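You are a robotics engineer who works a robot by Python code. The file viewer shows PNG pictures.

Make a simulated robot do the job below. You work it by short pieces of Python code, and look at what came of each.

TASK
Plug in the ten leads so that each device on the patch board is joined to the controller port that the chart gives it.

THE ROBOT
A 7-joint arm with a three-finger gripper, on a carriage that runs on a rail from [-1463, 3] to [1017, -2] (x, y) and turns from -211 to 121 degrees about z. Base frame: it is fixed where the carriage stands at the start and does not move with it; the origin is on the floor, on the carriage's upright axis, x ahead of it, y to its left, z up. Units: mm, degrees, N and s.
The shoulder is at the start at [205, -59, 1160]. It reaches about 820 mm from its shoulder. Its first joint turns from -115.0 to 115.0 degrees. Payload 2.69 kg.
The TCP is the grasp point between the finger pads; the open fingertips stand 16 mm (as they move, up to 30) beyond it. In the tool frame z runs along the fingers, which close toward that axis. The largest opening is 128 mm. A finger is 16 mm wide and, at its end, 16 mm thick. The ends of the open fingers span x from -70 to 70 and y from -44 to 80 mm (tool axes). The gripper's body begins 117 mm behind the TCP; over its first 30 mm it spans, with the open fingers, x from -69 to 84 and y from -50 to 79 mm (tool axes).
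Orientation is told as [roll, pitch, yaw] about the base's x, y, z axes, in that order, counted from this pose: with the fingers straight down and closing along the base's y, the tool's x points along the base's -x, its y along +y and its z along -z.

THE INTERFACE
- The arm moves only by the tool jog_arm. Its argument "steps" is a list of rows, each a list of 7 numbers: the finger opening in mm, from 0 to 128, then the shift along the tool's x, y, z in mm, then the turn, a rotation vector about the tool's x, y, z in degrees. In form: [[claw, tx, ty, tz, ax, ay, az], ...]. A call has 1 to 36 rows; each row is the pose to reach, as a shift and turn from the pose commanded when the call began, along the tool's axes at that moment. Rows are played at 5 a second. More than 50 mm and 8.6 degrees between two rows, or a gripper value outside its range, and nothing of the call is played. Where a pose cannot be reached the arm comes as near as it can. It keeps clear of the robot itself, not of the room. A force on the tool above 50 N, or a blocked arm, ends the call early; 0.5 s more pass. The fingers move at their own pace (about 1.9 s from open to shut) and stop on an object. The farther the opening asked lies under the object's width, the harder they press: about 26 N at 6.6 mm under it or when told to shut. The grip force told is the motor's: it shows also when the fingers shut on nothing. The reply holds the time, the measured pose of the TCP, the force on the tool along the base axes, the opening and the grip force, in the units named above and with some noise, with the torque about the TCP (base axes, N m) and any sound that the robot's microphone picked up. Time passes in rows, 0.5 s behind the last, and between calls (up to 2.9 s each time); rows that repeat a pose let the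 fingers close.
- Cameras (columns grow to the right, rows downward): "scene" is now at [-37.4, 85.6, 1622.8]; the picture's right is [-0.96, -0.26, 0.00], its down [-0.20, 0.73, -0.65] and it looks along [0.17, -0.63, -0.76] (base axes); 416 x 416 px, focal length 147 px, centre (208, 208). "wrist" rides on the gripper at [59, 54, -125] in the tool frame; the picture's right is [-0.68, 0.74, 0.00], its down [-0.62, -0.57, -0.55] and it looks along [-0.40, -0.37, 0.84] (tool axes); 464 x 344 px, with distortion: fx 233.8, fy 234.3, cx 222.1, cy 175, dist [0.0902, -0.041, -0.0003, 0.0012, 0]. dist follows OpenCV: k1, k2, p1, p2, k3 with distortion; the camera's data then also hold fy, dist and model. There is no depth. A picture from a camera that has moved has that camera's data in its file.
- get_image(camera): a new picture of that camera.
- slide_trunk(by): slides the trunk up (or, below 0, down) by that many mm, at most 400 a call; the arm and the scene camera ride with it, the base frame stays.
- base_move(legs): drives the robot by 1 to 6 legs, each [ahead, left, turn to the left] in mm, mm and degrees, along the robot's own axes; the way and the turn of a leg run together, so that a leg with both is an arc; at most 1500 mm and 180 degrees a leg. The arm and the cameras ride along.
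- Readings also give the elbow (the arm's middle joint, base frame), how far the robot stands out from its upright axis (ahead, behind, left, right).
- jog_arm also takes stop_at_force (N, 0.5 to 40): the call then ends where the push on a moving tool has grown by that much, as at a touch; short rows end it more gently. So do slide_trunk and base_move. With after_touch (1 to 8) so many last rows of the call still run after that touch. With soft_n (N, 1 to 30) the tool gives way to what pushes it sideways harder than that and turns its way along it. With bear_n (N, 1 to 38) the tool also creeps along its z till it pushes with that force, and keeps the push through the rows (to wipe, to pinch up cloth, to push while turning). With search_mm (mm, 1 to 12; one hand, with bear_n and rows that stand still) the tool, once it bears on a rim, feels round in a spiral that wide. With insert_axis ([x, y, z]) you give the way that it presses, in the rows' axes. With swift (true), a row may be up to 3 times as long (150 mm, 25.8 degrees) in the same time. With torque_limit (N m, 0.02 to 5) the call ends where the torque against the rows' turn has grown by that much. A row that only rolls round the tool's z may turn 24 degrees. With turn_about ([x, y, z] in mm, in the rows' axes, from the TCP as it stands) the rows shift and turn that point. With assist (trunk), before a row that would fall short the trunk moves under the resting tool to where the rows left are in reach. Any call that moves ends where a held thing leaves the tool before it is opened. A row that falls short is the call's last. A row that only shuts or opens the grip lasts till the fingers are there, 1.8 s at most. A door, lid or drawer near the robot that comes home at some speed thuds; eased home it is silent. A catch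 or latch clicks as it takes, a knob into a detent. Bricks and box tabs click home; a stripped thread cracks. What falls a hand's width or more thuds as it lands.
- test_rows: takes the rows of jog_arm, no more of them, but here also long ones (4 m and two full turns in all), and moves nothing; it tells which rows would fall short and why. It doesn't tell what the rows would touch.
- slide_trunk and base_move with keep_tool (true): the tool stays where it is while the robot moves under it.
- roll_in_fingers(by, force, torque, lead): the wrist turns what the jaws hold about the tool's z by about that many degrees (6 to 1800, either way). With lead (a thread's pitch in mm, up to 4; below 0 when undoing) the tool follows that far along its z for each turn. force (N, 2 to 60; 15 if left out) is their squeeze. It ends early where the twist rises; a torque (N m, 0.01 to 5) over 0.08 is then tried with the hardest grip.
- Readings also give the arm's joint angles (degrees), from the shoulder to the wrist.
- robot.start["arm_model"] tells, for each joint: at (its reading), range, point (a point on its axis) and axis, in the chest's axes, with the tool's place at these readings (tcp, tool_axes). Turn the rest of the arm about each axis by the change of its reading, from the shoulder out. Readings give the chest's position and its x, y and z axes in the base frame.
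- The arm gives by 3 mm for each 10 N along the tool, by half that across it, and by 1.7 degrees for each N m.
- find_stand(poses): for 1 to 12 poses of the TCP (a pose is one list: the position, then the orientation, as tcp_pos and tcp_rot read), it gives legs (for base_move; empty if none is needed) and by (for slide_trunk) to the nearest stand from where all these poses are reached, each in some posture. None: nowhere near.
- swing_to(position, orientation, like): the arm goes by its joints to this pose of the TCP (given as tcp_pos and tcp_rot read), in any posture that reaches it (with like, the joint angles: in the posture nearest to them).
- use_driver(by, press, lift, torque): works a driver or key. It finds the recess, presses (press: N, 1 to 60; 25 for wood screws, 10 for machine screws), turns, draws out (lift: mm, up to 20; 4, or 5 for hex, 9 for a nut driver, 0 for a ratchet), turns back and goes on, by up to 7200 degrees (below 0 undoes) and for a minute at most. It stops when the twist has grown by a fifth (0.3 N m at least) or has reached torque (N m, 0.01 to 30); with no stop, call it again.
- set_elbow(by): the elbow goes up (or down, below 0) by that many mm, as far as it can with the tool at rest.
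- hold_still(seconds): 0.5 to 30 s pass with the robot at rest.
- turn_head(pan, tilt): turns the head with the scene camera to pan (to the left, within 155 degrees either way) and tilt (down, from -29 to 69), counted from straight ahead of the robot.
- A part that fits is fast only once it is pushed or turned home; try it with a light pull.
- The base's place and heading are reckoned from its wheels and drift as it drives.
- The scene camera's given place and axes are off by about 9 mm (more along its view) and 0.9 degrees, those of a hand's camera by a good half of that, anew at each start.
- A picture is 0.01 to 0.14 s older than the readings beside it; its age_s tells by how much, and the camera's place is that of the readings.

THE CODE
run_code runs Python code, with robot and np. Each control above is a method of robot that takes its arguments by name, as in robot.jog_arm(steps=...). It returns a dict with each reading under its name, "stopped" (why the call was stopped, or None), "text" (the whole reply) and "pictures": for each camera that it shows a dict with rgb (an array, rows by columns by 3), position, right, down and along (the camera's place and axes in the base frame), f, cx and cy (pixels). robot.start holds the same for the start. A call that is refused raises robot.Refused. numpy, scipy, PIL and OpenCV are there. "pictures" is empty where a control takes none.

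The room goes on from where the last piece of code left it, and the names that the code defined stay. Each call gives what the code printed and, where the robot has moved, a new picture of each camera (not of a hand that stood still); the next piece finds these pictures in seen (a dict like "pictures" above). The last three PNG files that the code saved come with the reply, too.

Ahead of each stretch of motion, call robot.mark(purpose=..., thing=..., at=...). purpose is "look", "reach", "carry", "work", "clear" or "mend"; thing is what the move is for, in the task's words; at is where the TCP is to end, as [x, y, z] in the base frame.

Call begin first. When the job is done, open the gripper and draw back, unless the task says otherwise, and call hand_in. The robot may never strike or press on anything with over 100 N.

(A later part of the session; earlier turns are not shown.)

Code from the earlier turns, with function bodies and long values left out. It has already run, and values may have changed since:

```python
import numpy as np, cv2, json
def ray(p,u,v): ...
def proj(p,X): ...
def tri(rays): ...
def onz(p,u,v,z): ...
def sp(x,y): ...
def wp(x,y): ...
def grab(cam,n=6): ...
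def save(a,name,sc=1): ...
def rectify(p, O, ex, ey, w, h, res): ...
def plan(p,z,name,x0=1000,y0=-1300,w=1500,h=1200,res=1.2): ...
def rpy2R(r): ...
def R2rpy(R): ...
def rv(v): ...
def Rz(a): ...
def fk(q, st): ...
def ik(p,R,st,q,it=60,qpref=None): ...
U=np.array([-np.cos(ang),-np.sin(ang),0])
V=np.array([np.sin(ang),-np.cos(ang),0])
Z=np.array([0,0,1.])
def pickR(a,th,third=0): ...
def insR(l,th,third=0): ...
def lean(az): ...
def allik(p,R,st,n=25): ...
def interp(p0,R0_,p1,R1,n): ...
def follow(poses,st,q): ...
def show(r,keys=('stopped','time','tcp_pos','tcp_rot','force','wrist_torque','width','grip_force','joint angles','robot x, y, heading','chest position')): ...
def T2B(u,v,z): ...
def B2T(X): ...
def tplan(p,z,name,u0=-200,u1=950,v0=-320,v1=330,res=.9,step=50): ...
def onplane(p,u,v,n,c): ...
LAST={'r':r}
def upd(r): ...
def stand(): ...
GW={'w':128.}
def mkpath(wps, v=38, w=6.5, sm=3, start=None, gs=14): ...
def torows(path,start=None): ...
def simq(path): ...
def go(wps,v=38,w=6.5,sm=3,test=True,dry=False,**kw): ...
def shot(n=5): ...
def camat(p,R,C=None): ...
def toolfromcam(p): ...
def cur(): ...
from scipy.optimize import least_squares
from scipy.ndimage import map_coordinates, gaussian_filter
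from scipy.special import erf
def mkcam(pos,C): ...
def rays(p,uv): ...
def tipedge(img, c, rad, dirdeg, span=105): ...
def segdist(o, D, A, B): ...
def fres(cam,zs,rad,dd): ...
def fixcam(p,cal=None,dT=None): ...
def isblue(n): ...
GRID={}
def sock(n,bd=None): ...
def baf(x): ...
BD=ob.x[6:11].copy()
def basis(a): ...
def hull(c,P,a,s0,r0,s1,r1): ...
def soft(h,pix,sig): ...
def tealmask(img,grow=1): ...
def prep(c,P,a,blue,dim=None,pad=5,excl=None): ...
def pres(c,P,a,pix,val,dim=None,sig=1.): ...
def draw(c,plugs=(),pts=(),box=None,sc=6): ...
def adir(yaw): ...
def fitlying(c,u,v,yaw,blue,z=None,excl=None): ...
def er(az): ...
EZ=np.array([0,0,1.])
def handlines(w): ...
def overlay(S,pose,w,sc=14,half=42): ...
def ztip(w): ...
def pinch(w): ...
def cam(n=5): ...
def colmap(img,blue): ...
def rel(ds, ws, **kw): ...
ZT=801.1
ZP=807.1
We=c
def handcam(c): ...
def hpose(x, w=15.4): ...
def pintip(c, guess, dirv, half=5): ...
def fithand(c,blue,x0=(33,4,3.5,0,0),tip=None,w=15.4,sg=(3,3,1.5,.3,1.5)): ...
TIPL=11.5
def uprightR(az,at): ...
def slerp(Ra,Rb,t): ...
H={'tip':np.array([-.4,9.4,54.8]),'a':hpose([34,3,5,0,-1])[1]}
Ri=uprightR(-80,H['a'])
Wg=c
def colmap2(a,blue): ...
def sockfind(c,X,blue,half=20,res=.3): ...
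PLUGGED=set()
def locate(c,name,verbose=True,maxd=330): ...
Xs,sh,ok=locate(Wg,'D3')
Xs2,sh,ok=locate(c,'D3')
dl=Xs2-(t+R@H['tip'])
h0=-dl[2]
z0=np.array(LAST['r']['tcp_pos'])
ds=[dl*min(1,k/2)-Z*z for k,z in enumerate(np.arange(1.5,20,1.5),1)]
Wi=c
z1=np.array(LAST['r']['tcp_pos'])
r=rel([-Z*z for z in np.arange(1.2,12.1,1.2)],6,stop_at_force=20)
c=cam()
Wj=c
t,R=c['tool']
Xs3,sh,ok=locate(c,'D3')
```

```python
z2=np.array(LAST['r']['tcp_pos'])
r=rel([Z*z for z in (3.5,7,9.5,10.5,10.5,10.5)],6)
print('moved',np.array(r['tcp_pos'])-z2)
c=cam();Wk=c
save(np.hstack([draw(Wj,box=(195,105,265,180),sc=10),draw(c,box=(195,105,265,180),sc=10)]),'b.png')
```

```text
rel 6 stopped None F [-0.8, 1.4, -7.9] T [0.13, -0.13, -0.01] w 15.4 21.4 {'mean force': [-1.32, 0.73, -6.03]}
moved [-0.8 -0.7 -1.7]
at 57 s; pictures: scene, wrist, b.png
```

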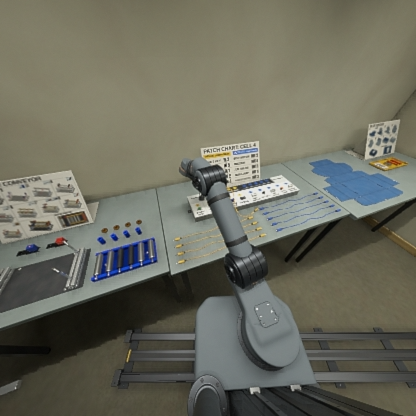

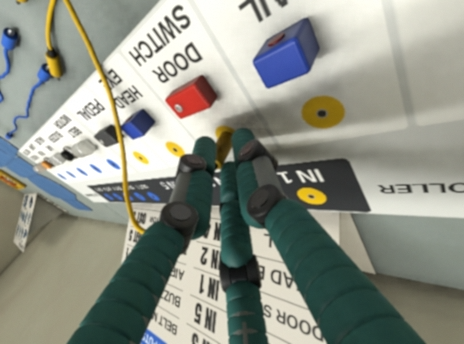

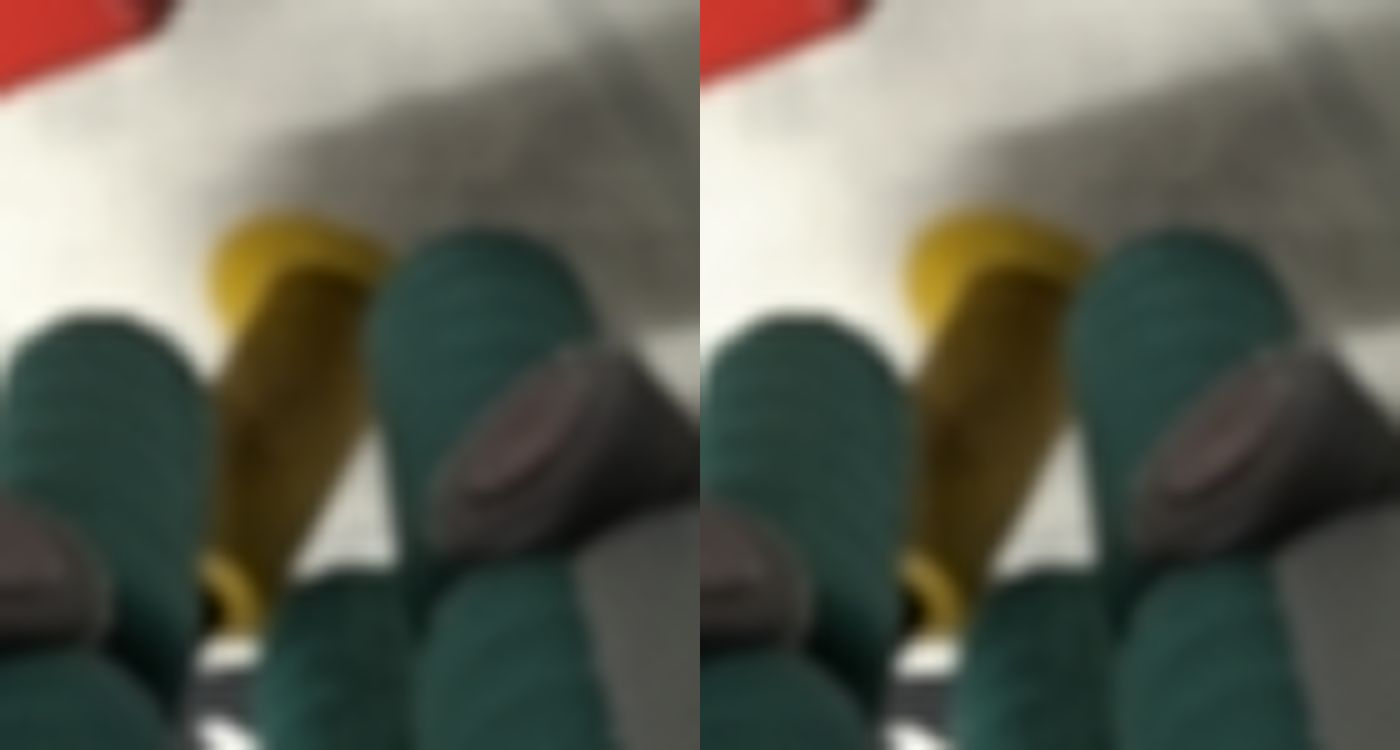

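```python
PLUGGED.add('D3')
x,e=fitlying(Wg,345,-30,15,False);print(x,e)
tplan(Wg,ZP,'b.png',u0=200,u1=460,v0=-130,v1=30,res=.3,step=10)
robot.mark(purpose='clear',thing='plug in the DOOR SWITCH socket',at=list(cur()[0]+60*Z))
p,R=cur()
path=[(p-2*Z,R,20),(p-2*Z,R,27)]+mkpath([(p-70*R[:,2],R,30),(p-90*R[:,2]+30*Z,R,34)],v=25,sm=2,start=(p-2*Z,R))
path=[(a_,b_,max(g,27) if i>1 else g) for i,(a_,b_,g) in enumerate(path)]
r=upd(robot.jog_arm(steps=torows(path)));GW['w']=34;show(r)
c=cam();Wl=c;save(c['rgb'],'a.png',3)
```

```text
[381.36 -39.94  16.55] 0.12716033808140642
{'stopped': None, 'time': 61.5, 'tcp_pos': [616.3, -674.1, 993.1], 'tcp_rot': [-34.0, 1.1, -61.4], 'force': [-0.7, 0.0, -1.0], 'wrist_torque': [0.02, 0.01, 0.0], 'width': 33.5, 'grip_force': 0.0, 'joint angles': [-22.2, -5.5, 44.1, 51.0, -67.5, 105.8, -30.1], 'robot x, y, heading': [460.2, 2.2, -87.9], 'chest position': [459.7, -0.9, 1028.8]}
at 62 s; pictures: scene, wrist, b.png, a.png
```

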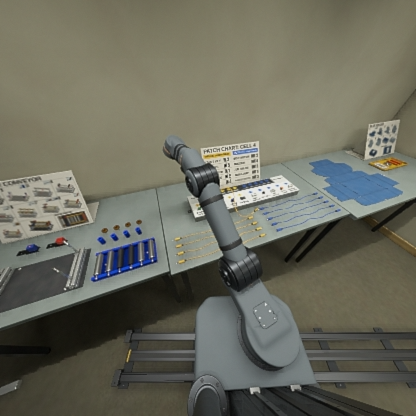

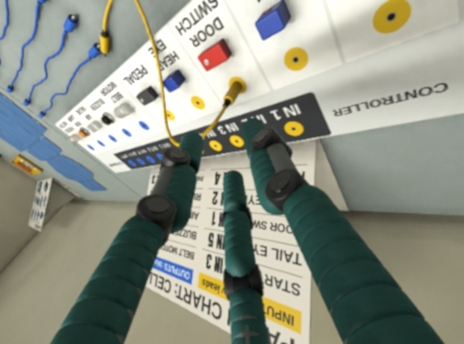

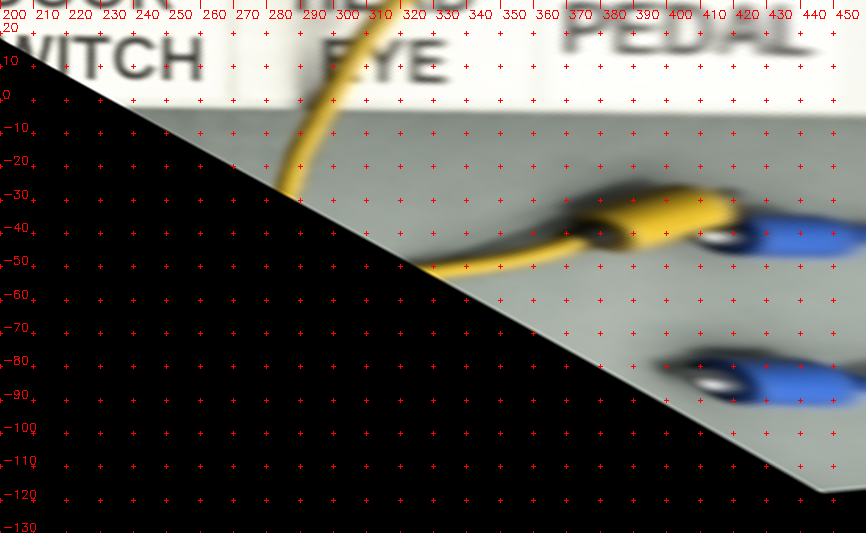

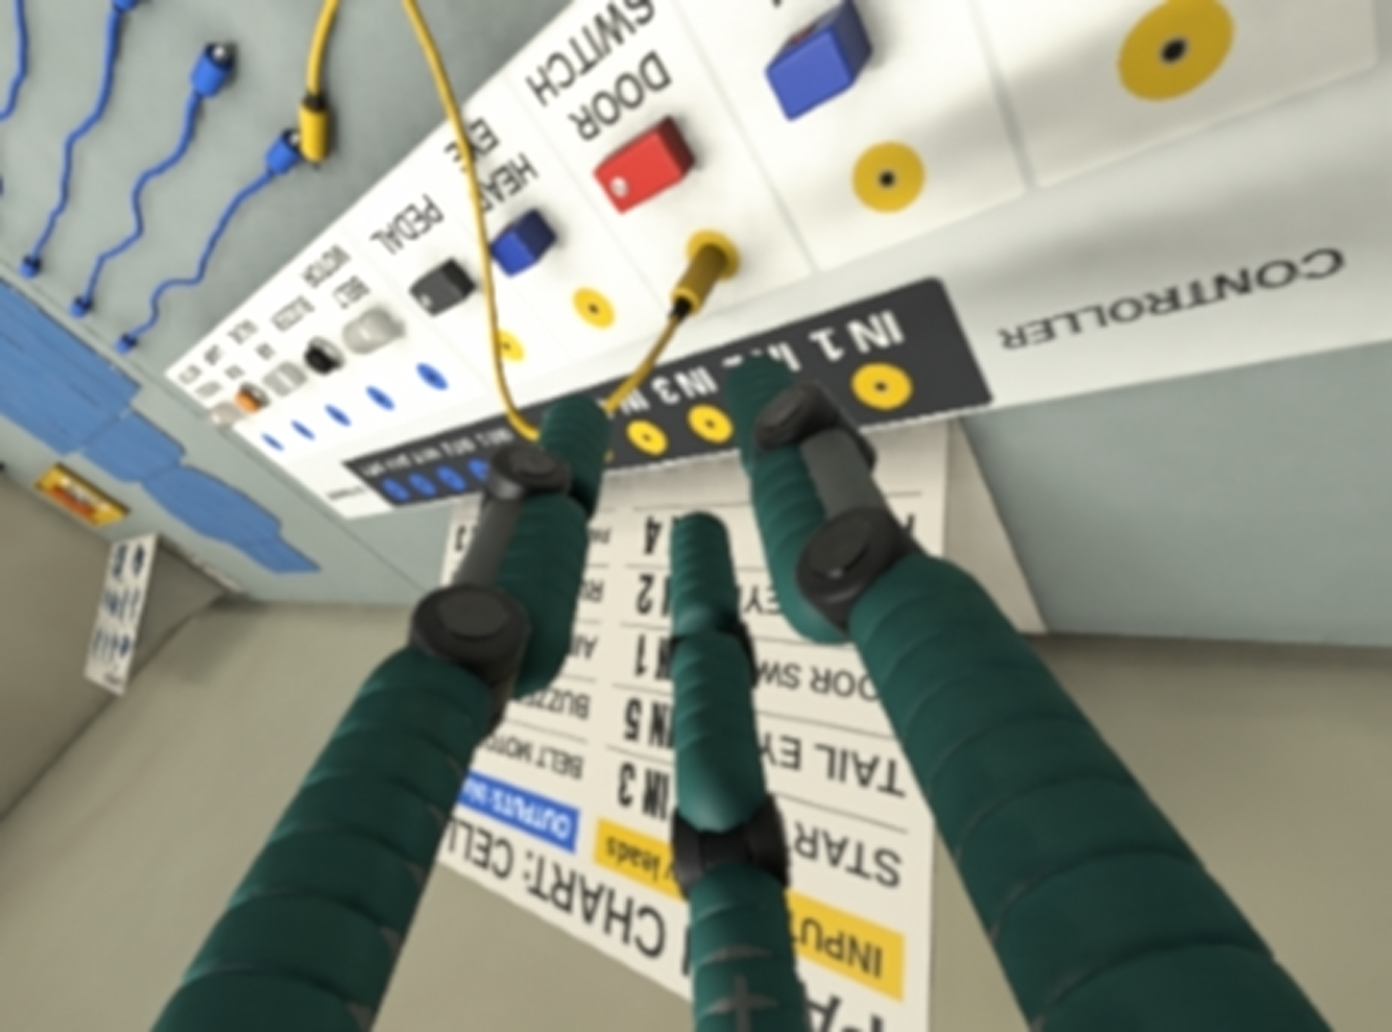

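```python
def cabletrace(c1,c2,pts,blue=False,rng_=(60,420)):
    m=gaussian_filter(colmap(c2['rgb'],blue),.7);out=[]
    for uv in pts:
        o_,d=ray(c1,*uv);ts=np.arange(*rng_,1.);X=o_+ts[:,None]*d;X=X[X[:,2]>ZT-3];q=proj(c2,X)
        val=map_coordinates(m,[q[:,1],q[:,0]],order=1,cval=0)
        pk=[i for i in range(1,len(val)-1) if val[i]>45 and val[i]>=val[i-1] and val[i]>val[i+1]]
        print(np.round(uv),[B2T(X[i]).round().astype(int).tolist() for i in pk])
cabletrace(Wl,Wk,[wp(*p_) for p_ in [(328,10),(410,5),(440,70),(465,140),(480,220),(492,300),(498,370),(512,420),(535,437)]])
S=grab('scene',8);save(S['rgb'][160:270,170:300],'c.png',9)
```

```text
[109.   3.] [[86, -8, 1012], [135, -18, 970]]
[136.   1.] [[219, -27, 872], [260, -34, 833]]
[146.  23.] [[193, -8, 903], [257, -13, 843]]
[155.  46.] [[258, 8, 853]]
[160.  73.] [[113, 16, 991], [270, 32, 862]]
[164. 100.] [[115, 26, 998], [275, 56, 881]]
[166. 123.] [[277, 77, 901]]
[170. 140.] [[268, 92, 919]]
[178. 145.] [[245, 95, 930]]
at 62 s; pictures: c.png
```

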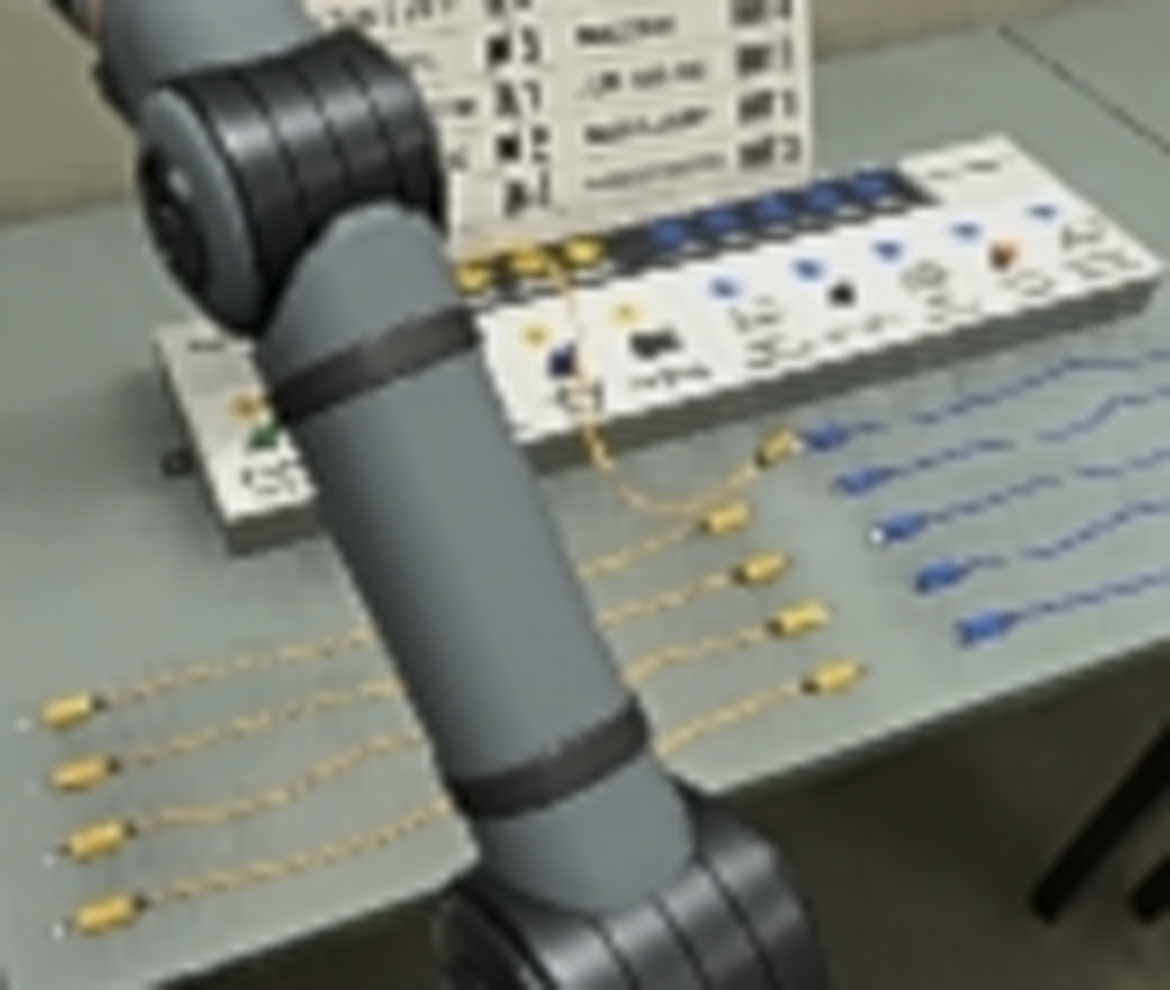

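```python
SP=4.0
def pregrasp(u,v,yaw,th,w=28,back=22,up=8):
    a=adir(yaw);Rp=pickR(a,th);G=T2B(u,v,ZT+8)+SP*a
    return G-back*Rp[:,2]+up*Z-Rp@pinch(w),Rp
def lowest(path):
    # lowest fingertip height and its place along a path
    out=[]
    for p,R,g in path:
        T=[p+R@(er(az)*(g/2+8)+EZ*ztip(g)) for az in (90,-30,210)];T=min(T,key=lambda t:t[2]);out.append(B2T(T).round().astype(int).tolist())
    return out
PL=fitlying(Wl,381,-40,16,False);print(PL)
PL=np.array([381,-39.5,16.5])
pp,Rp=pregrasp(*PL,32);p,R=cur();Rm=slerp(R,Rp,.75)
robot.mark(purpose='reach',thing='right plug of the first yellow lead',at=list(pp+22*Rp[:,2]-8*Z))
wps=[(T2B(290,-45,955)-Rm@pinch(28),Rm,28),(pp+45*Z-10*Rp[:,2],Rp,28),(pp,Rp,28)]
go(wps,v=32,w=7,dry=True);print(lowest(mkpath(wps,32,7)));print(simq(mkpath(wps,32,7))[0][::3].round())
```

```text
(array([382.88, -44.43,  24.97]), 0.13046526556273472)
30 rows; every row is in reach | model [ 101.42 -126.47   77.07   36.41  -86.8    83.84  172.  ] 0.1 max step [34.75 44.46 13.58 18.49  5.84 10.71 11.01]
[[110, 79, 962], [114, 77, 962], [121, 74, 961], [129, 71, 961], [138, 68, 961], [147, 65, 961], [156, 61, 961], [166, 57, 962], [191, 15, 961], [198, 10, 959], [204, 5, 956], [211, 1, 954], [218, -4, 953], [225, -8, 951], [233, -12, 949], [240, -16, 948], [248, -20, 947], [256, -24, 947], [264, -28, 946], [273, -32, 945], [283, -33, 940], [294, -32, 930], [306, -31, 919], [318, -30, 908], [331, -29, 898], [343, -28, 887], [353, -27, 872], [359, -26, 846], [361, -25, 830], [362, -25, 829]]
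[[ -22.   -5.   44.   50.  -68.  106.  -31.]
 [ -18.   -9.   34.   69.  -62.   91.   -3.]
 [ -15.  -10.   25.   87.  -60.   76.   28.]
 [ -13.  -10.   18.  102.  -63.   64.   59.]
 [ -12.   -9.   13.  113.  -70.   56.   90.]
 [ -12.   -9.   10.  123.  -81.   53.  123.]
 [ -10.   -9.    9.  130.  -92.   53.  154.]
 [  39.  -74.   26.  112.  -88.   71.  172.]
 [  84. -115.   54.   69.  -87.   81.  172.]
 [ 101. -126.   74.   40.  -87.   84.  172.]]
at 62 s; pictures: scene, wrist
```

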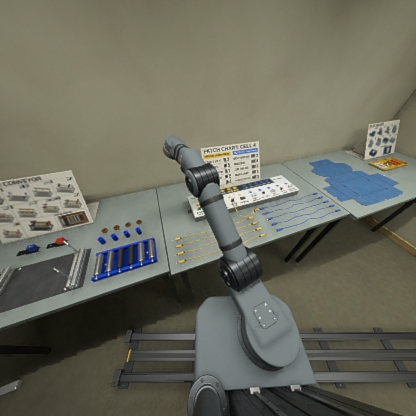

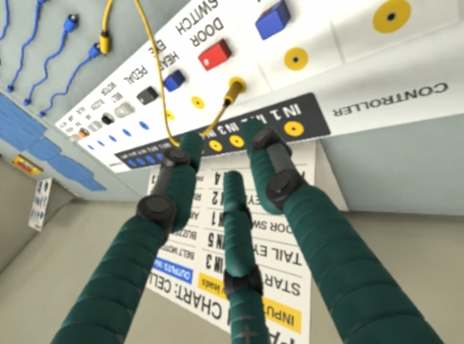

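```python
SEED={'L':[0,-9,45,106,42,80,-83],'R':[-9,-8,42,112,-95,75,-138],'iL':[-15,-8,46,65,-60,84,-15],'iR':[0,0,36,78,10,52,-150]}
def qgoal(p,R,seed,st=None):
    return ik(p,R,st or stand(),SEED[seed] if isinstance(seed,str) else seed,it=120)
def swingR(qa,qb,ts,st=None):
    return [fk(np.array(qa)+(np.array(qb)-np.array(qa))*t,st or stand())[1] for t in ts]
qg,e=qgoal(pp,Rp,'R');print(qg,e)
for az in (20,35,50,70):
    Rr=uprightR(az,H['a']);print(az,qgoal(sock('IN1')-Rr@H['tip'],Rr,'iR'))
qa=np.array(LAST['r']['joint angles'])
Rs=swingR(qa,qg,[.25,.5,.75]);P0=p+R@pinch(28);P1=T2B(300,-48,950)
wps=[(P0+(P1-P0)*(i+1)/3-Rs[i]@pinch(28),Rs[i],28) for i in range(3)]+[(pp+45*Z-10*Rp[:,2],Rp,28),(pp,Rp,28)]
go(wps,v=32,w=7.5,dry=True);print(lowest(mkpath(wps,32,7.5)));print(simq(mkpath(wps,32,7.5))[0][::3].round())
```

```text
[   0.92  -14.43   40.98  129.8  -122.16   64.71 -118.13] 0.048560714332729134
20 (array([   1.01,   -3.71,   37.24,   88.61,   28.4 ,   34.56, -161.93]), np.float64(0.03194684926639942))
35 (array([  21.83,  -26.94,   46.26,   70.56,   21.9 ,   50.58, -172.  ]), np.float64(0.05487150835623525))
50 (array([  47.8 ,  -57.09,   71.64,   17.  ,    2.96,   83.08, -172.  ]), np.float64(19.18146997217006))
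70 (array([  51.16,  -64.19,   68.8 ,   22.22,   -0.56,   77.96, -172.  ]), np.float64(83.08457592322563))
30 rows; every row is in reach | model [  -0.23  -12.65   40.93  129.99 -122.87   64.64 -117.9 ] 0.1 max step [1.4  0.91 5.05 5.54 3.74 2.69 5.42]
[[110, 78, 962], [116, 73, 961], [127, 62, 959], [139, 51, 957], [151, 40, 956], [163, 29, 955], [175, 19, 954], [186, 10, 954], [197, 0, 955], [206, 29, 953], [215, 20, 950], [224, 10, 947], [232, 1, 945], [241, -8, 943], [250, -17, 941], [259, -26, 940], [268, -35, 939], [277, -43, 938], [286, -52, 938], [296, -60, 936], [305, -63, 929], [315, -63, 920], [325, -64, 912], [335, -64, 903], [345, -65, 894], [356, -65, 886], [364, -64, 870], [370, -63, 846], [361, -25, 830], [362, -25, 829]]
[[ -22.   -5.   44.   50.  -68.  107.  -31.]
 [ -22.   -7.   43.   59.  -74.  105.  -41.]
 [ -21.   -9.   40.   76.  -80.  100.  -48.]
 [ -20.  -11.   37.   88.  -85.   96.  -58.]
 [ -18.  -12.   34.  102.  -91.   91.  -67.]
 [ -15.  -13.   31.  114.  -96.   86.  -78.]
 [ -13.  -14.   27.  124. -101.   81.  -91.]
 [  -9.  -14.   26.  130. -107.   74. -103.]
 [  -5.  -12.   29.  132. -113.   67. -118.]
 [  -1.  -12.   37.  131. -121.   64. -121.]]
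at 62 s; pictures: scene, wrist
```

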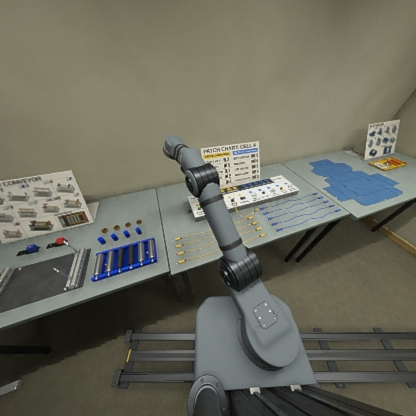

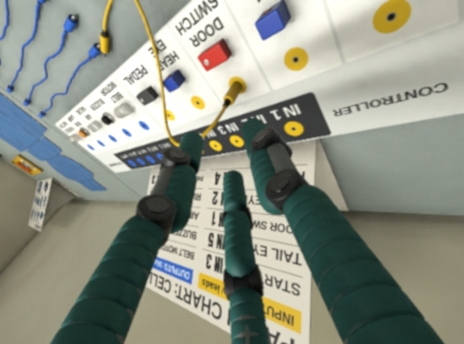

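```python
r=go(wps,v=32,w=7.5)
c=cam();x,e=fitlying(c,*PL,False);print(x,e)
t,R=c['tool'];print('pinch',B2T(t+R@pinch(28)))
save(c['rgb'],'a.png',2);save(draw(c,[(T2B(x[0],x[1],ZP),adir(x[2]))],box=(160,80,290,200),sc=8),'b.png')
```

```text
go 30 rows; stopped None err 3.2 mm 0.3 deg F [0.5, -0.2, 0.2] w 28.4 0.1 q [0.2, -13.2, 41.6, 130.0, -123.5, 65.2, -117.4] chest 1028.8
[375.44 -43.37  22.17] 0.10116502459446379
pinch [366.54 -44.52 825.75]
at 68 s; pictures: scene, wrist, a.png, b.png
```

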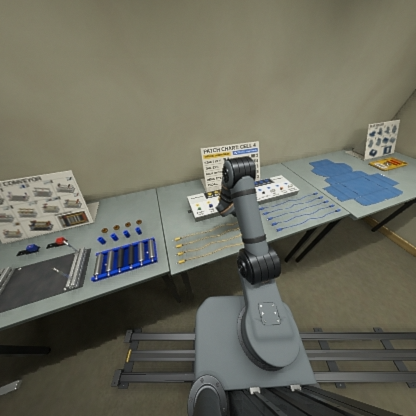

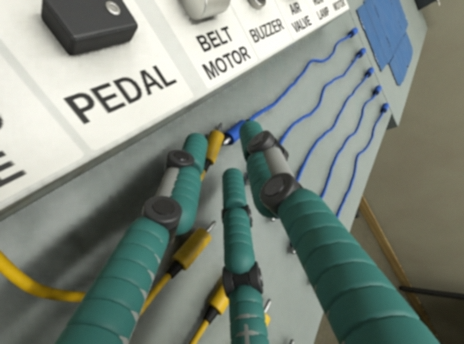

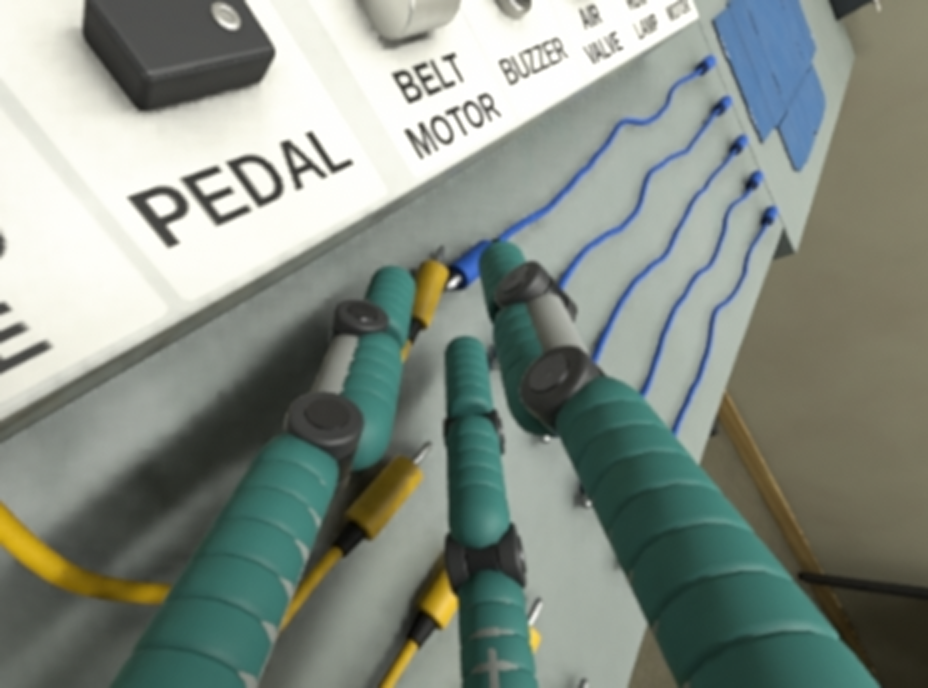

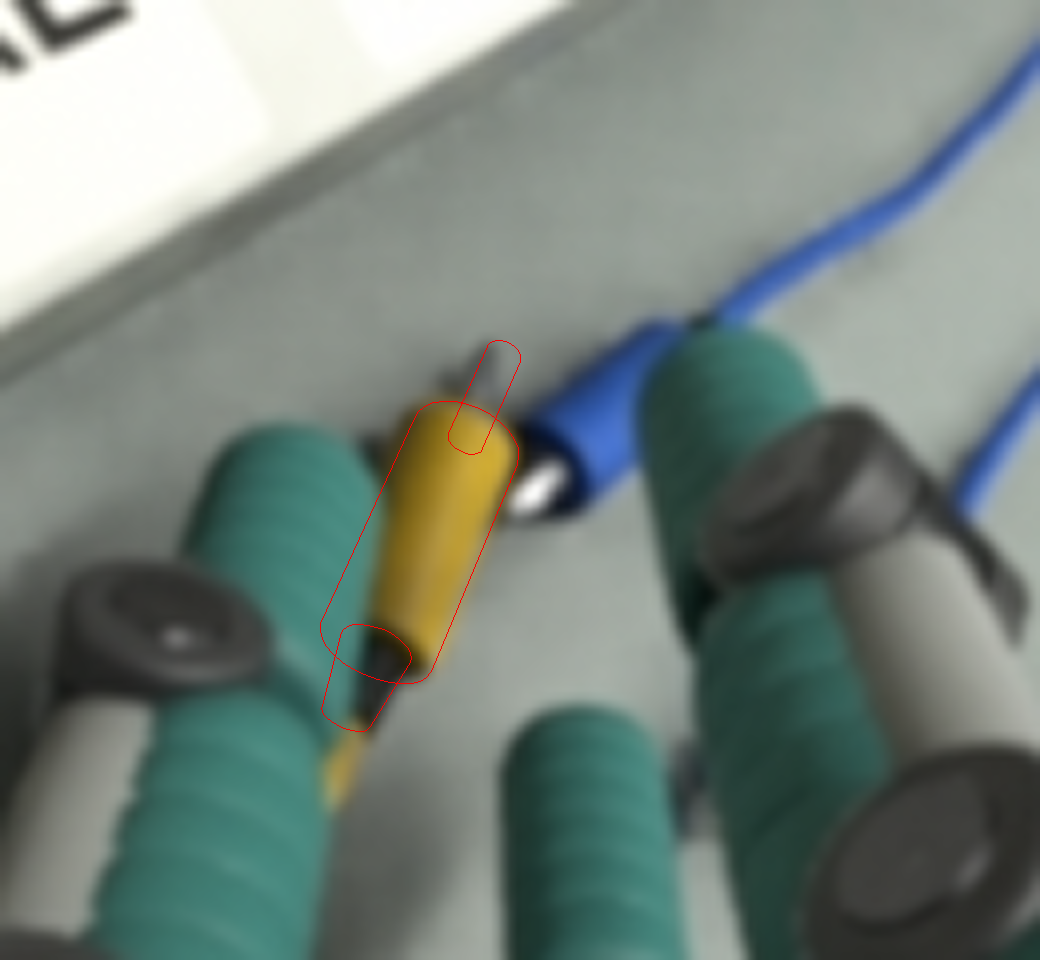

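```python
def descend(x,th,blue,w=23,sp=None):
    sp=SP if sp is None else sp
    a=adir(x[2]);Rp=pickR(a,th);G=T2B(x[0],x[1],ZT+8)+sp*a
    p,R=cur();g0=GW['w'];P0=p+R@pinch(w);P1=G+5*Z-2*a
    n=max(3,int(np.ceil(np.linalg.norm(P1-P0)/5)));path=[]
    for k in range(1,n+1):
        Rk=slerp(R,Rp,min(1,k/(n-1)));f=k/n;fh=min(1,f*1.25)
        lat=np.cross(Z,a);d=P1-P0;Pk=P0+(d@lat)*lat*fh+(d-(d@lat)*lat)*f
        path.append((Pk-Rk@pinch(w),Rk,w))
    for dz in (2.5,.5,-1.5,-3.5,-5.5,-7): path.append((G+dz*Z-Rp@pinch(w),Rp,w))
    r=upd(robot.jog_arm(steps=torows(path,(p,R)),stop_at_force=3));GW['w']=w
    c=cam();t,R=c['tool'];Pn=t+R@pinch(r['width'])
    x2,e=fitlying(c,*x,blue,z=Pn[2]-2);a2=adir(x2[2]);d=Pn-T2B(x2[0],x2[1],Pn[2]-2)
    ta=R[:,2]*[1,1,0];ta/=np.linalg.norm(ta)
    info=dict(s=d@a2,lat=d@np.cross(Z,a2),dyaw=np.degrees(np.arcsin(np.cross(ta,a2)[2])),z=Pn[2],e=e,w=r['width'],th=np.degrees(np.arcsin(-R[2,2])))
    print('touch:',str(r['stopped'])[:18],'F',r['force'],'T',r['wrist_torque'],x2,{k:round(float(v),2) for k,v in info.items()})
    save(draw(c,[(T2B(x2[0],x2[1],Pn[2]-2),a2)],box=(180,105,280,205),sc=8),'b.png')
    info['a']=a2;info['touched']=bool(r['stopped']);return info
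x[2]=23.5
I=descend(x,32,False)
```

```text
touch: stopped in row 8:  F [0.6, 0.0, 0.7] T [0.03, -0.01, -0.02] [375.76 -44.75  22.51] {'s': 4.02, 'lat': -0.78, 'dyaw': -0.82, 'z': 810.47, 'e': 0.1, 'w': 23.4, 'th': 32.08}
at 70 s; pictures: scene, wrist, b.png
```

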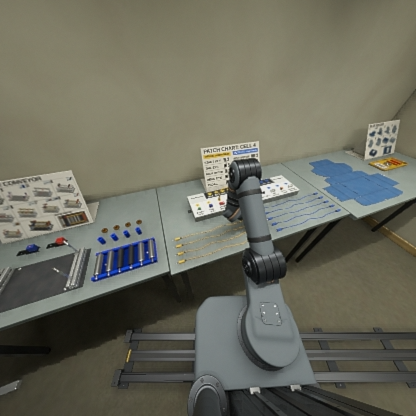

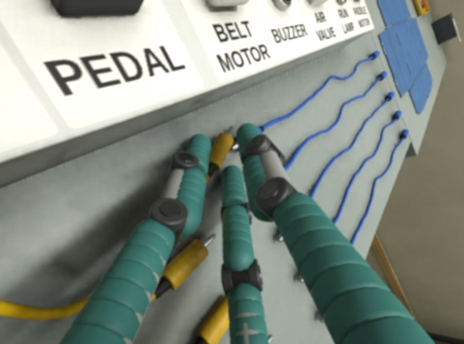

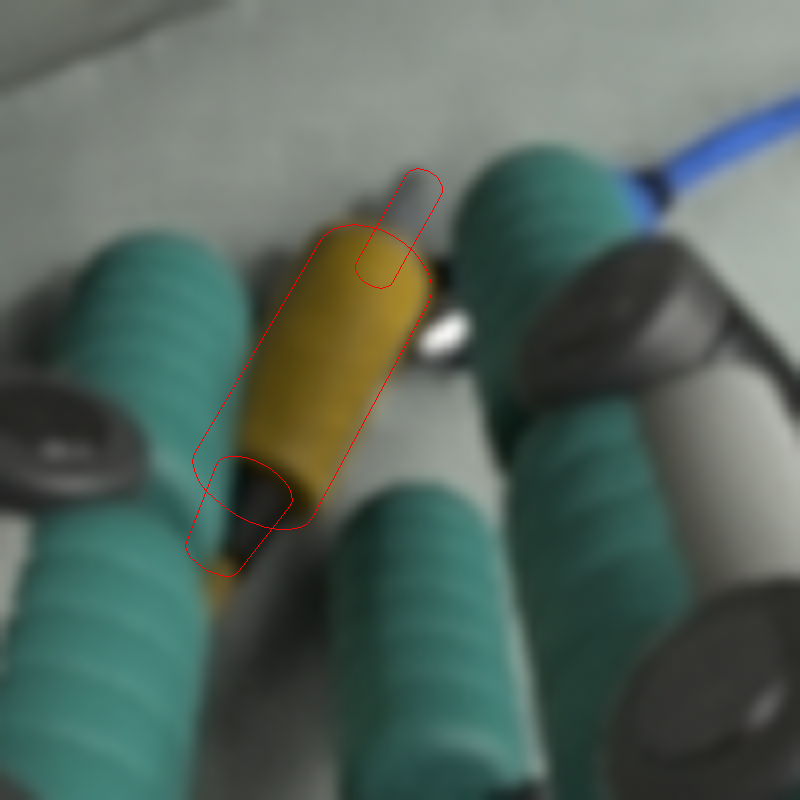

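```python
def shut(I=None):
    d=np.zeros(3)
    if I is not None and abs(I['s']-SP)>1.2: d=(SP-I['s'])*I['a']
    pre=[d+.3*Z,d] if np.linalg.norm(d)>0 else []
    r=rel(pre+[d-Z*.7,d-Z*1.3,d-Z*1.3],[GW['w']]*len(pre)+[17,6,6]);return r
r=shut(I);c=cam();Wm=c
def nominalH(th,s=4.5,h=4.5):
    P,a=hpose([th,s,h,0,0]);return {'tip':P+a*(28+TIPL),'a':a}
H=nominalH(32);print(H)
save(draw(handcam(c),[],[H['tip']],box=(195,105,265,180),sc=10),'b.png')
Ri=uprightR(-30,H['a']);Xs=sock('IN1')+[0,0,1.5];p,R=cur()
qg,e=qgoal(Xs+15*Z-Ri@H['tip'],Ri,[-10,-5,40,85,-20,45,-70]);print(qg,e)
qa=np.array(LAST['r']['joint angles']);Rs=swingR(qa,qg,[.08,.4,.75])
wps=[(p+60*Z-10*V-8*U,R,6),(T2B(290,-35,915)-Rs[1]@H['tip'],Rs[1],6),(T2B(160,10,935)-Rs[2]@H['tip'],Rs[2],6),(T2B(125,95,925)-Ri@H['tip'],Ri,6),(Xs+45*Z-Ri@H['tip'],Ri,6),(Xs+15*Z-Ri@H['tip'],Ri,6)]
go(wps,v=32,w=7,dry=True);print(lowest(mkpath(wps,32,7)));print(simq(mkpath(wps,32,7))[0][::3].round())
```

```text
rel 3 stopped None F [0.1, -0.1, -0.6] T [-0.02, 0.04, -0.02] w 15.6 25.8 {}
{'tip': array([ 0.  ,  6.88, 53.59]), 'a': array([0.  , 0.53, 0.85])}
[-15.64  -0.55  35.67  86.21 -37.99  37.85 -50.4 ] 0.007091189370158988
31 rows; every row is in reach | model [-13.64  -3.32  35.71  86.13 -38.55  38.26 -49.49] 0.0 max step [2.63 1.18 6.5  6.64 6.46 4.97 6.  ]
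[[378, -33, 814], [376, -35, 829], [379, -57, 857], [370, -59, 875], [356, -57, 882], [342, -55, 888], [328, -52, 893], [314, -50, 899], [299, -47, 905], [285, -44, 912], [271, -41, 918], [257, -38, 924], [242, -32, 928], [226, -26, 932], [211, -19, 936], [196, -13, 941], [180, -6, 945], [165, 1, 950], [151, 8, 955], [138, 16, 959], [139, 11, 959], [134, 24, 957], [129, 38, 955], [124, 52, 953], [119, 66, 951], [119, 84, 947], [128, 109, 936], [140, 134, 923], [146, 148, 903], [146, 150, 889], [146, 150, 887]]
[[   6.  -17.   44.  135. -137.   67. -110.]
 [   2.  -14.   30.  138. -126.   61. -117.]
 [  -5.  -12.   26.  131. -107.   60. -114.]
 [ -11.  -10.   23.  123.  -91.   64. -111.]
 [ -15.   -9.   21.  115.  -78.   68. -107.]
 [ -17.   -8.   19.  107.  -67.   70.  -99.]
 [ -19.   -8.   17.  103.  -60.   69.  -85.]
 [ -18.   -7.   17.  100.  -51.   62.  -71.]
 [ -16.   -5.   17.  100.  -42.   48.  -54.]
 [ -14.   -4.   30.   87.  -38.   43.  -53.]
 [ -14.   -3.   36.   86.  -39.   38.  -49.]]
at 78 s; pictures: scene, wrist, b.png
```

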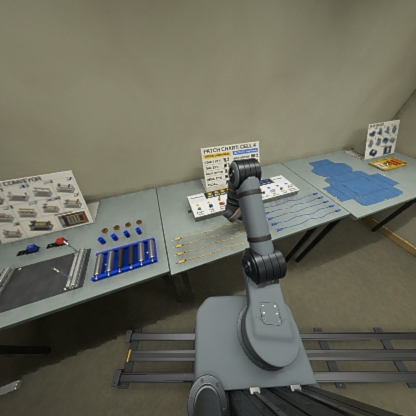

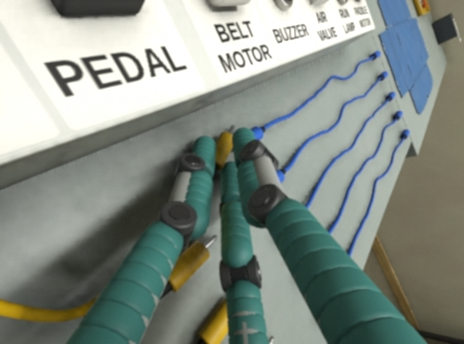

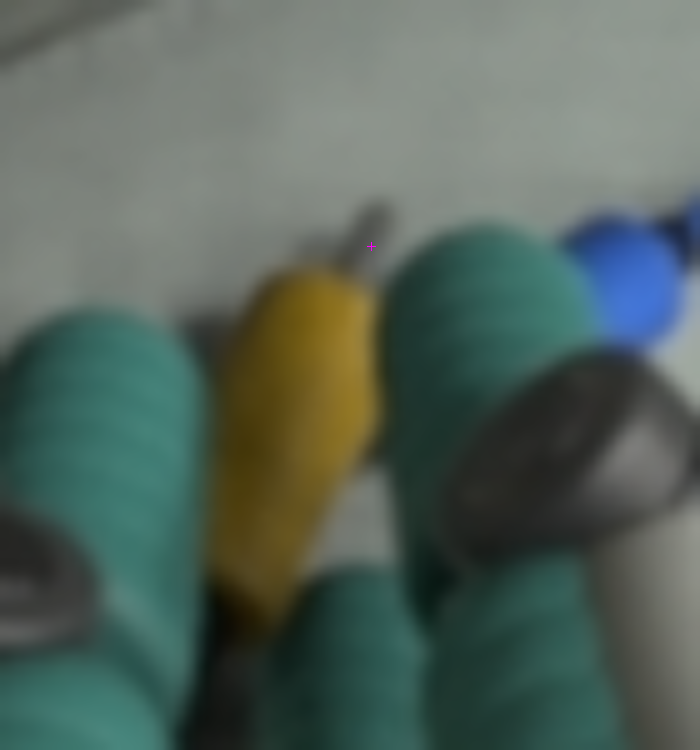

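```python
def findtip(c,blue,guess=None):
    img=c['rgb'].astype(float);g=img.mean(2)
    guess=np.array([233.,126.5]) if guess is None else np.array(guess,float)
    dv=np.array([.52,-.854])
    yy,xx=np.mgrid[115:138,222:244];pix=np.stack([xx.ravel(),yy.ravel()],1).astype(float)
    col=colmap(img,blue)[yy,xx].ravel();ok=(col<np.median(col[:66])+22)&~tealmask(img,1)[yy,xx].ravel()
    best=[]
    for dx in np.arange(-5,5.01,.25):
        for dy in np.arange(-5,5.01,.25):
            T=guess+[dx,dy];w=pix-T;s_=np.clip(-(w@dv),0,12);d=np.linalg.norm(w+s_[:,None]*dv,axis=1)
            m=.5-.5*erf((d-1.7)/1.2);sel=ok&(d<5)&(-(w@dv)<6)
            if sel.sum()<30: continue
            A=np.c_[np.ones(sel.sum()),w[sel],m[sel]];y=g[yy,xx].ravel()[sel]
            co=np.linalg.lstsq(A,y,rcond=None)[0];r1=y-A@co;r0=y-A[:,:3]@np.linalg.lstsq(A[:,:3],y,rcond=None)[0]
            if co[3]<0: best.append(((r0@r0-r1@r1)/(r1@r1+sel.sum()*9),T,co[3]))
    best.sort(key=lambda b:-b[0]);return best[0][1],best[0][0],best[0][2]
def inhand(c,blue,th,skew=0,tip=None,s0=4):
    if tip is None: tip,q,con=findtip(c,blue)
    else: q=con=0
    w=LAST['r']['width'];hc=handcam(c);pr=np.array([th,s0,4.8,0,skew])
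    def f(x):
        P,a=hpose(x,w);return np.r_[(x-pr)/[1.2,2,1,.25,.8],(proj(hc,P+a*(28+TIPL))[0]-tip)/.3]
    x=least_squares(f,pr).x;P,a=hpose(x,w)
    Hh={'tip':P+a*(28+TIPL),'a':a,'px':np.array(tip),'x':x};print('in hand',np.array(tip),round(q,2),round(con),x,Hh['tip']);return Hh
_=inhand(We,False,33);H=inhand(Wm,False,32)
save(np.hstack([draw(handcam(We),[],[_['tip']],box=(215,112,250,150),sc=10),draw(handcam(Wm),[],[H['tip']],box=(215,112,250,150),sc=10)]),'a.png')
Ri=uprightR(-30,H['a'])
wps=[(p+60*Z-10*V-8*U,R,6),(T2B(290,-35,915)-Rs[1]@H['tip'],Rs[1],6),(T2B(160,10,935)-Rs[2]@H['tip'],Rs[2],6),(T2B(125,95,925)-Ri@H['tip'],Ri,6),(Xs+45*Z-Ri@H['tip'],Ri,6),(Xs+15*Z-Ri@H['tip'],Ri,6)]
robot.mark(purpose='carry',thing='first yellow lead, to port IN 1',at=list(Xs-Ri@H['tip']))
r=go(wps,v=32,w=7)
def oversock(name):
    c=cam();t,R=c['tool'];Xs,sh,ok=locate(c,name);tip=t+R@H['tip'];print('hole',B2T(Xs),ok,'tip',B2T(tip),'axis',R@H['a'])
    save(draw(c,[],[Xs,tip,tip*[1,1,0]+Xs[2]*Z],box=(195,85,275,170),sc=8),'b.png');return c,Xs,tip
c,Xs,tip=oversock('IN1')
```

```text
in hand [234.25 127.25] 10.69 -88 [33.82  2.77  3.95 -0.08 -0.53] [-0.42  9.26 54.25]
in hand [232. 126.] 3.55 -35 [31.93  1.25  4.96  0.12  0.79] [ 0.65  8.12 56.61]
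go 32 rows; stopped None err 3.0 mm 0.2 deg F [0.2, -0.3, -0.1] w 15.6 26.5 q [-12.0, -4.8, 34.8, 86.9, -36.7, 37.5, -50.6] chest 1028.8
sockets [('IN1', [-2.5, 3.0]), ('D2', [-3.7, 1.0]), ('IN2', [-1.3, 3.0]), ('IN5', [2.6, 2.9])] shift [-2.9 -1.   4.1]
hole [153.81 166.48 849.35] True tip [155.36 167.86 864.63] axis [ 0. -0. -1.]
at 85 s; pictures: scene, wrist, a.png, b.png
```

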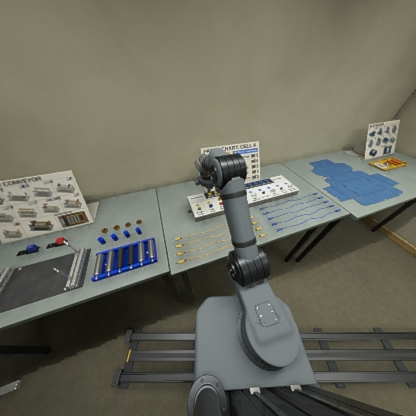

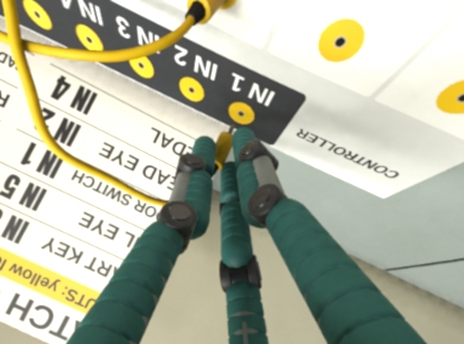

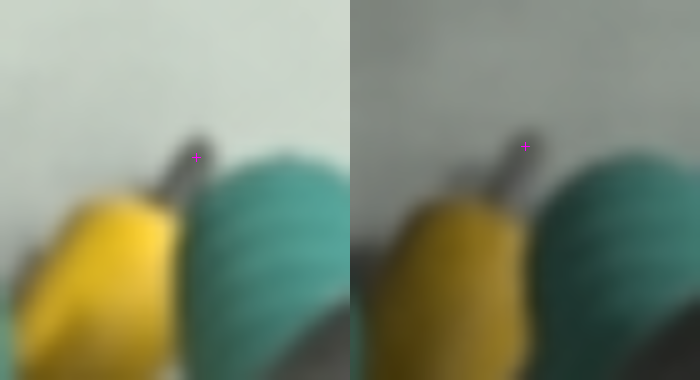

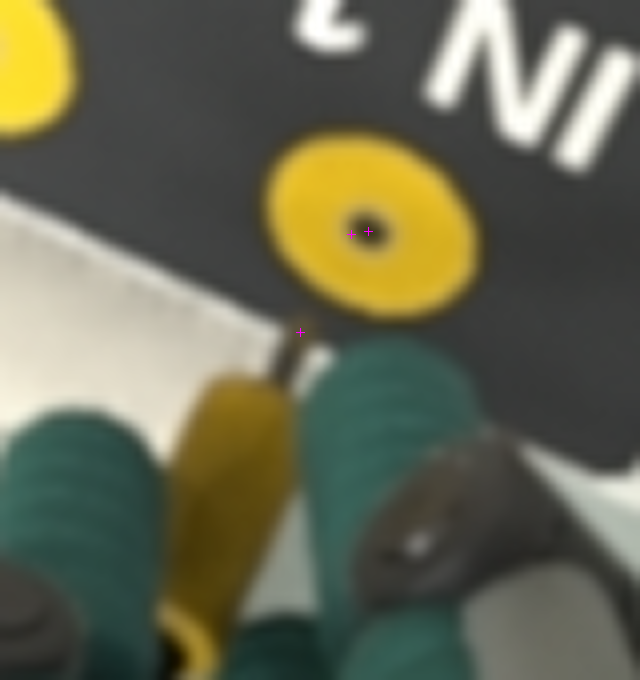

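```python
def enter(Xs,tip,depth=6):
    dl=Xs-tip;h=-dl[2];dl=dl*[1,1,0];z0=np.array(LAST['r']['tcp_pos'])
    zs=list(np.linspace(0,h-3,max(2,int(np.ceil((h-3)/4.5)))+1)[1:]);n=len(zs)
    zs+=list(np.arange(h-1,h+depth+.1,1.75))
    r=rel([dl*min(1,k/n)-Z*z for k,z in enumerate(zs,1)],6,stop_at_force=5)
    print('  went',np.array(r['tcp_pos'])-z0,'h',round(h,1));return not r['stopped']
def press(d=12.5):
    r=rel([-Z*z for z in np.linspace(0,d,6)[1:]]+[-Z*d],6,stop_at_force=24);return r
def pull():
    F=LAST['r']['force'][2];d=max(F,0)/1.9+1.7
    r=rel([Z*d*.55,Z*d,Z*d,Z*d],6);return r
def plugin(name,Xs,tip):
    robot.mark(purpose='work',thing='plug into '+LABEL[name],at=list(cur()[0]+Xs-tip-11*Z))
    if not enter(Xs,tip): print('NOT IN');return False
    r=press()
    if 'snap' not in str(r.get('heard')): print('NO SNAP');return False
    r=pull()
    ok=r['force'][2]<-1 or r.get('mean force',[0,0,0])[2]<-1
    print('holds' if ok else 'PULL UNCLEAR')
    if ok: PLUGGED.add(name)
    return ok
LABEL={'D%d'%(i+1):'the %s socket'%n for i,n in enumerate(['START KEY','TAIL EYE','DOOR SWITCH','HEAD EYE','PEDAL','BELT MOTOR','BUZZER','AIR VALVE','RUN LAMP','PADDLE MOTOR'])}
LABEL.update({'IN%d'%i:'port IN %d'%i for i in range(1,6)});LABEL.update({'OUT%d'%i:'port OUT %d'%i for i in range(1,6)})
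ok=plugin('IN1',Xs,tip)
c=cam();save(draw(c,box=(195,105,265,180),sc=7),'b.png')
```

```text
rel 8 stopped None F [0.8, -1.0, 2.3] T [-0.13, -0.07, 0.07] w 15.6 26.0 {}
  went [  2.2   0.9 -19.4] h 15.3
rel 6 stopped None F [-1.2, -1.1, 7.7] T [-0.17, -0.01, -0.03] w 15.6 25.9 {'heard': 'snap'}
rel 4 stopped None F [-0.5, -0.7, -3.0] T [0.02, -0.03, 0.02] w 15.6 25.7 {'mean force': [0.12, -0.93, -1.78]}
holds
at 93 s; pictures: scene, wrist, b.png
```

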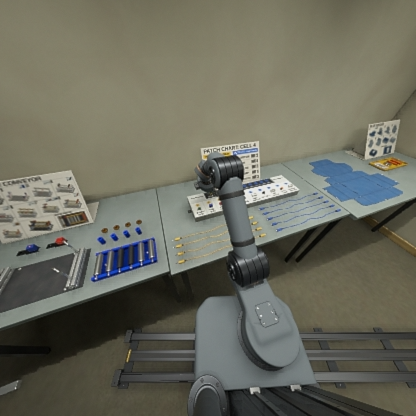

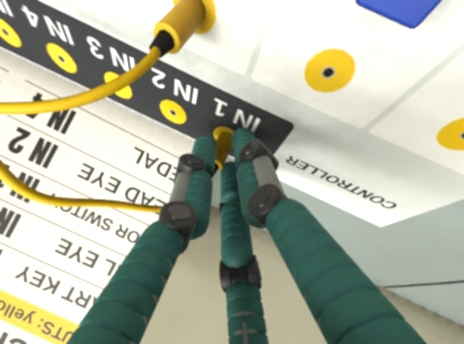

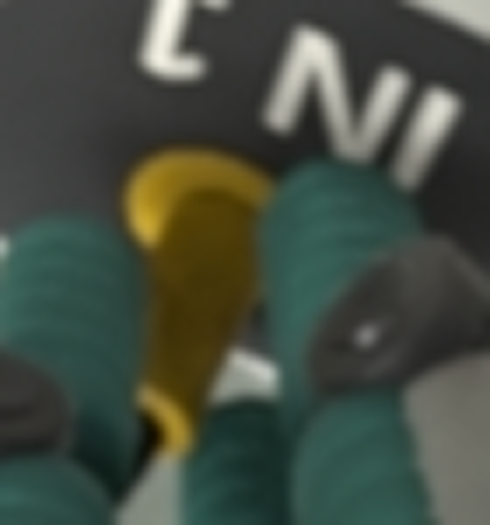

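```python
def release(name,extra=(),wo=26,back=60,v=30,w=7,wend=28):
    p,R=cur();robot.mark(purpose='clear',thing='plug in '+LABEL[name],at=list(p-back*R[:,2]))
    p1=p-1.2*Z;g=GW['w'];GW['w']=wo
    path=[(p1,R,20),(p1,R,wo)]+mkpath([(p-back*R[:,2],R,wend)]+list(extra),v=v,w=w,sm=2.5,start=(p1,R))
    r=upd(robot.jog_arm(steps=torows(path,(p,R))));GW['w']=path[-1][2];print('released',len(path),r['stopped'],r['force'],r.get('heard'),r['joint angles']);return r
p,R=cur()
r=release('IN1',[(p-100*R[:,2]+10*Z,R,28)])
c=cam();Wn=c;save(c['rgb'],'a.png',2)
S=grab('scene',8);save(S['rgb'][150:270,160:300],'c.png',6)
```

```text
released 9 None [0.1, -0.1, 0.7] None [-13.3, -6.9, 20.6, 94.1, -36.8, 46.2, -53.8]
at 97 s; pictures: scene, wrist, a.png, c.png
```

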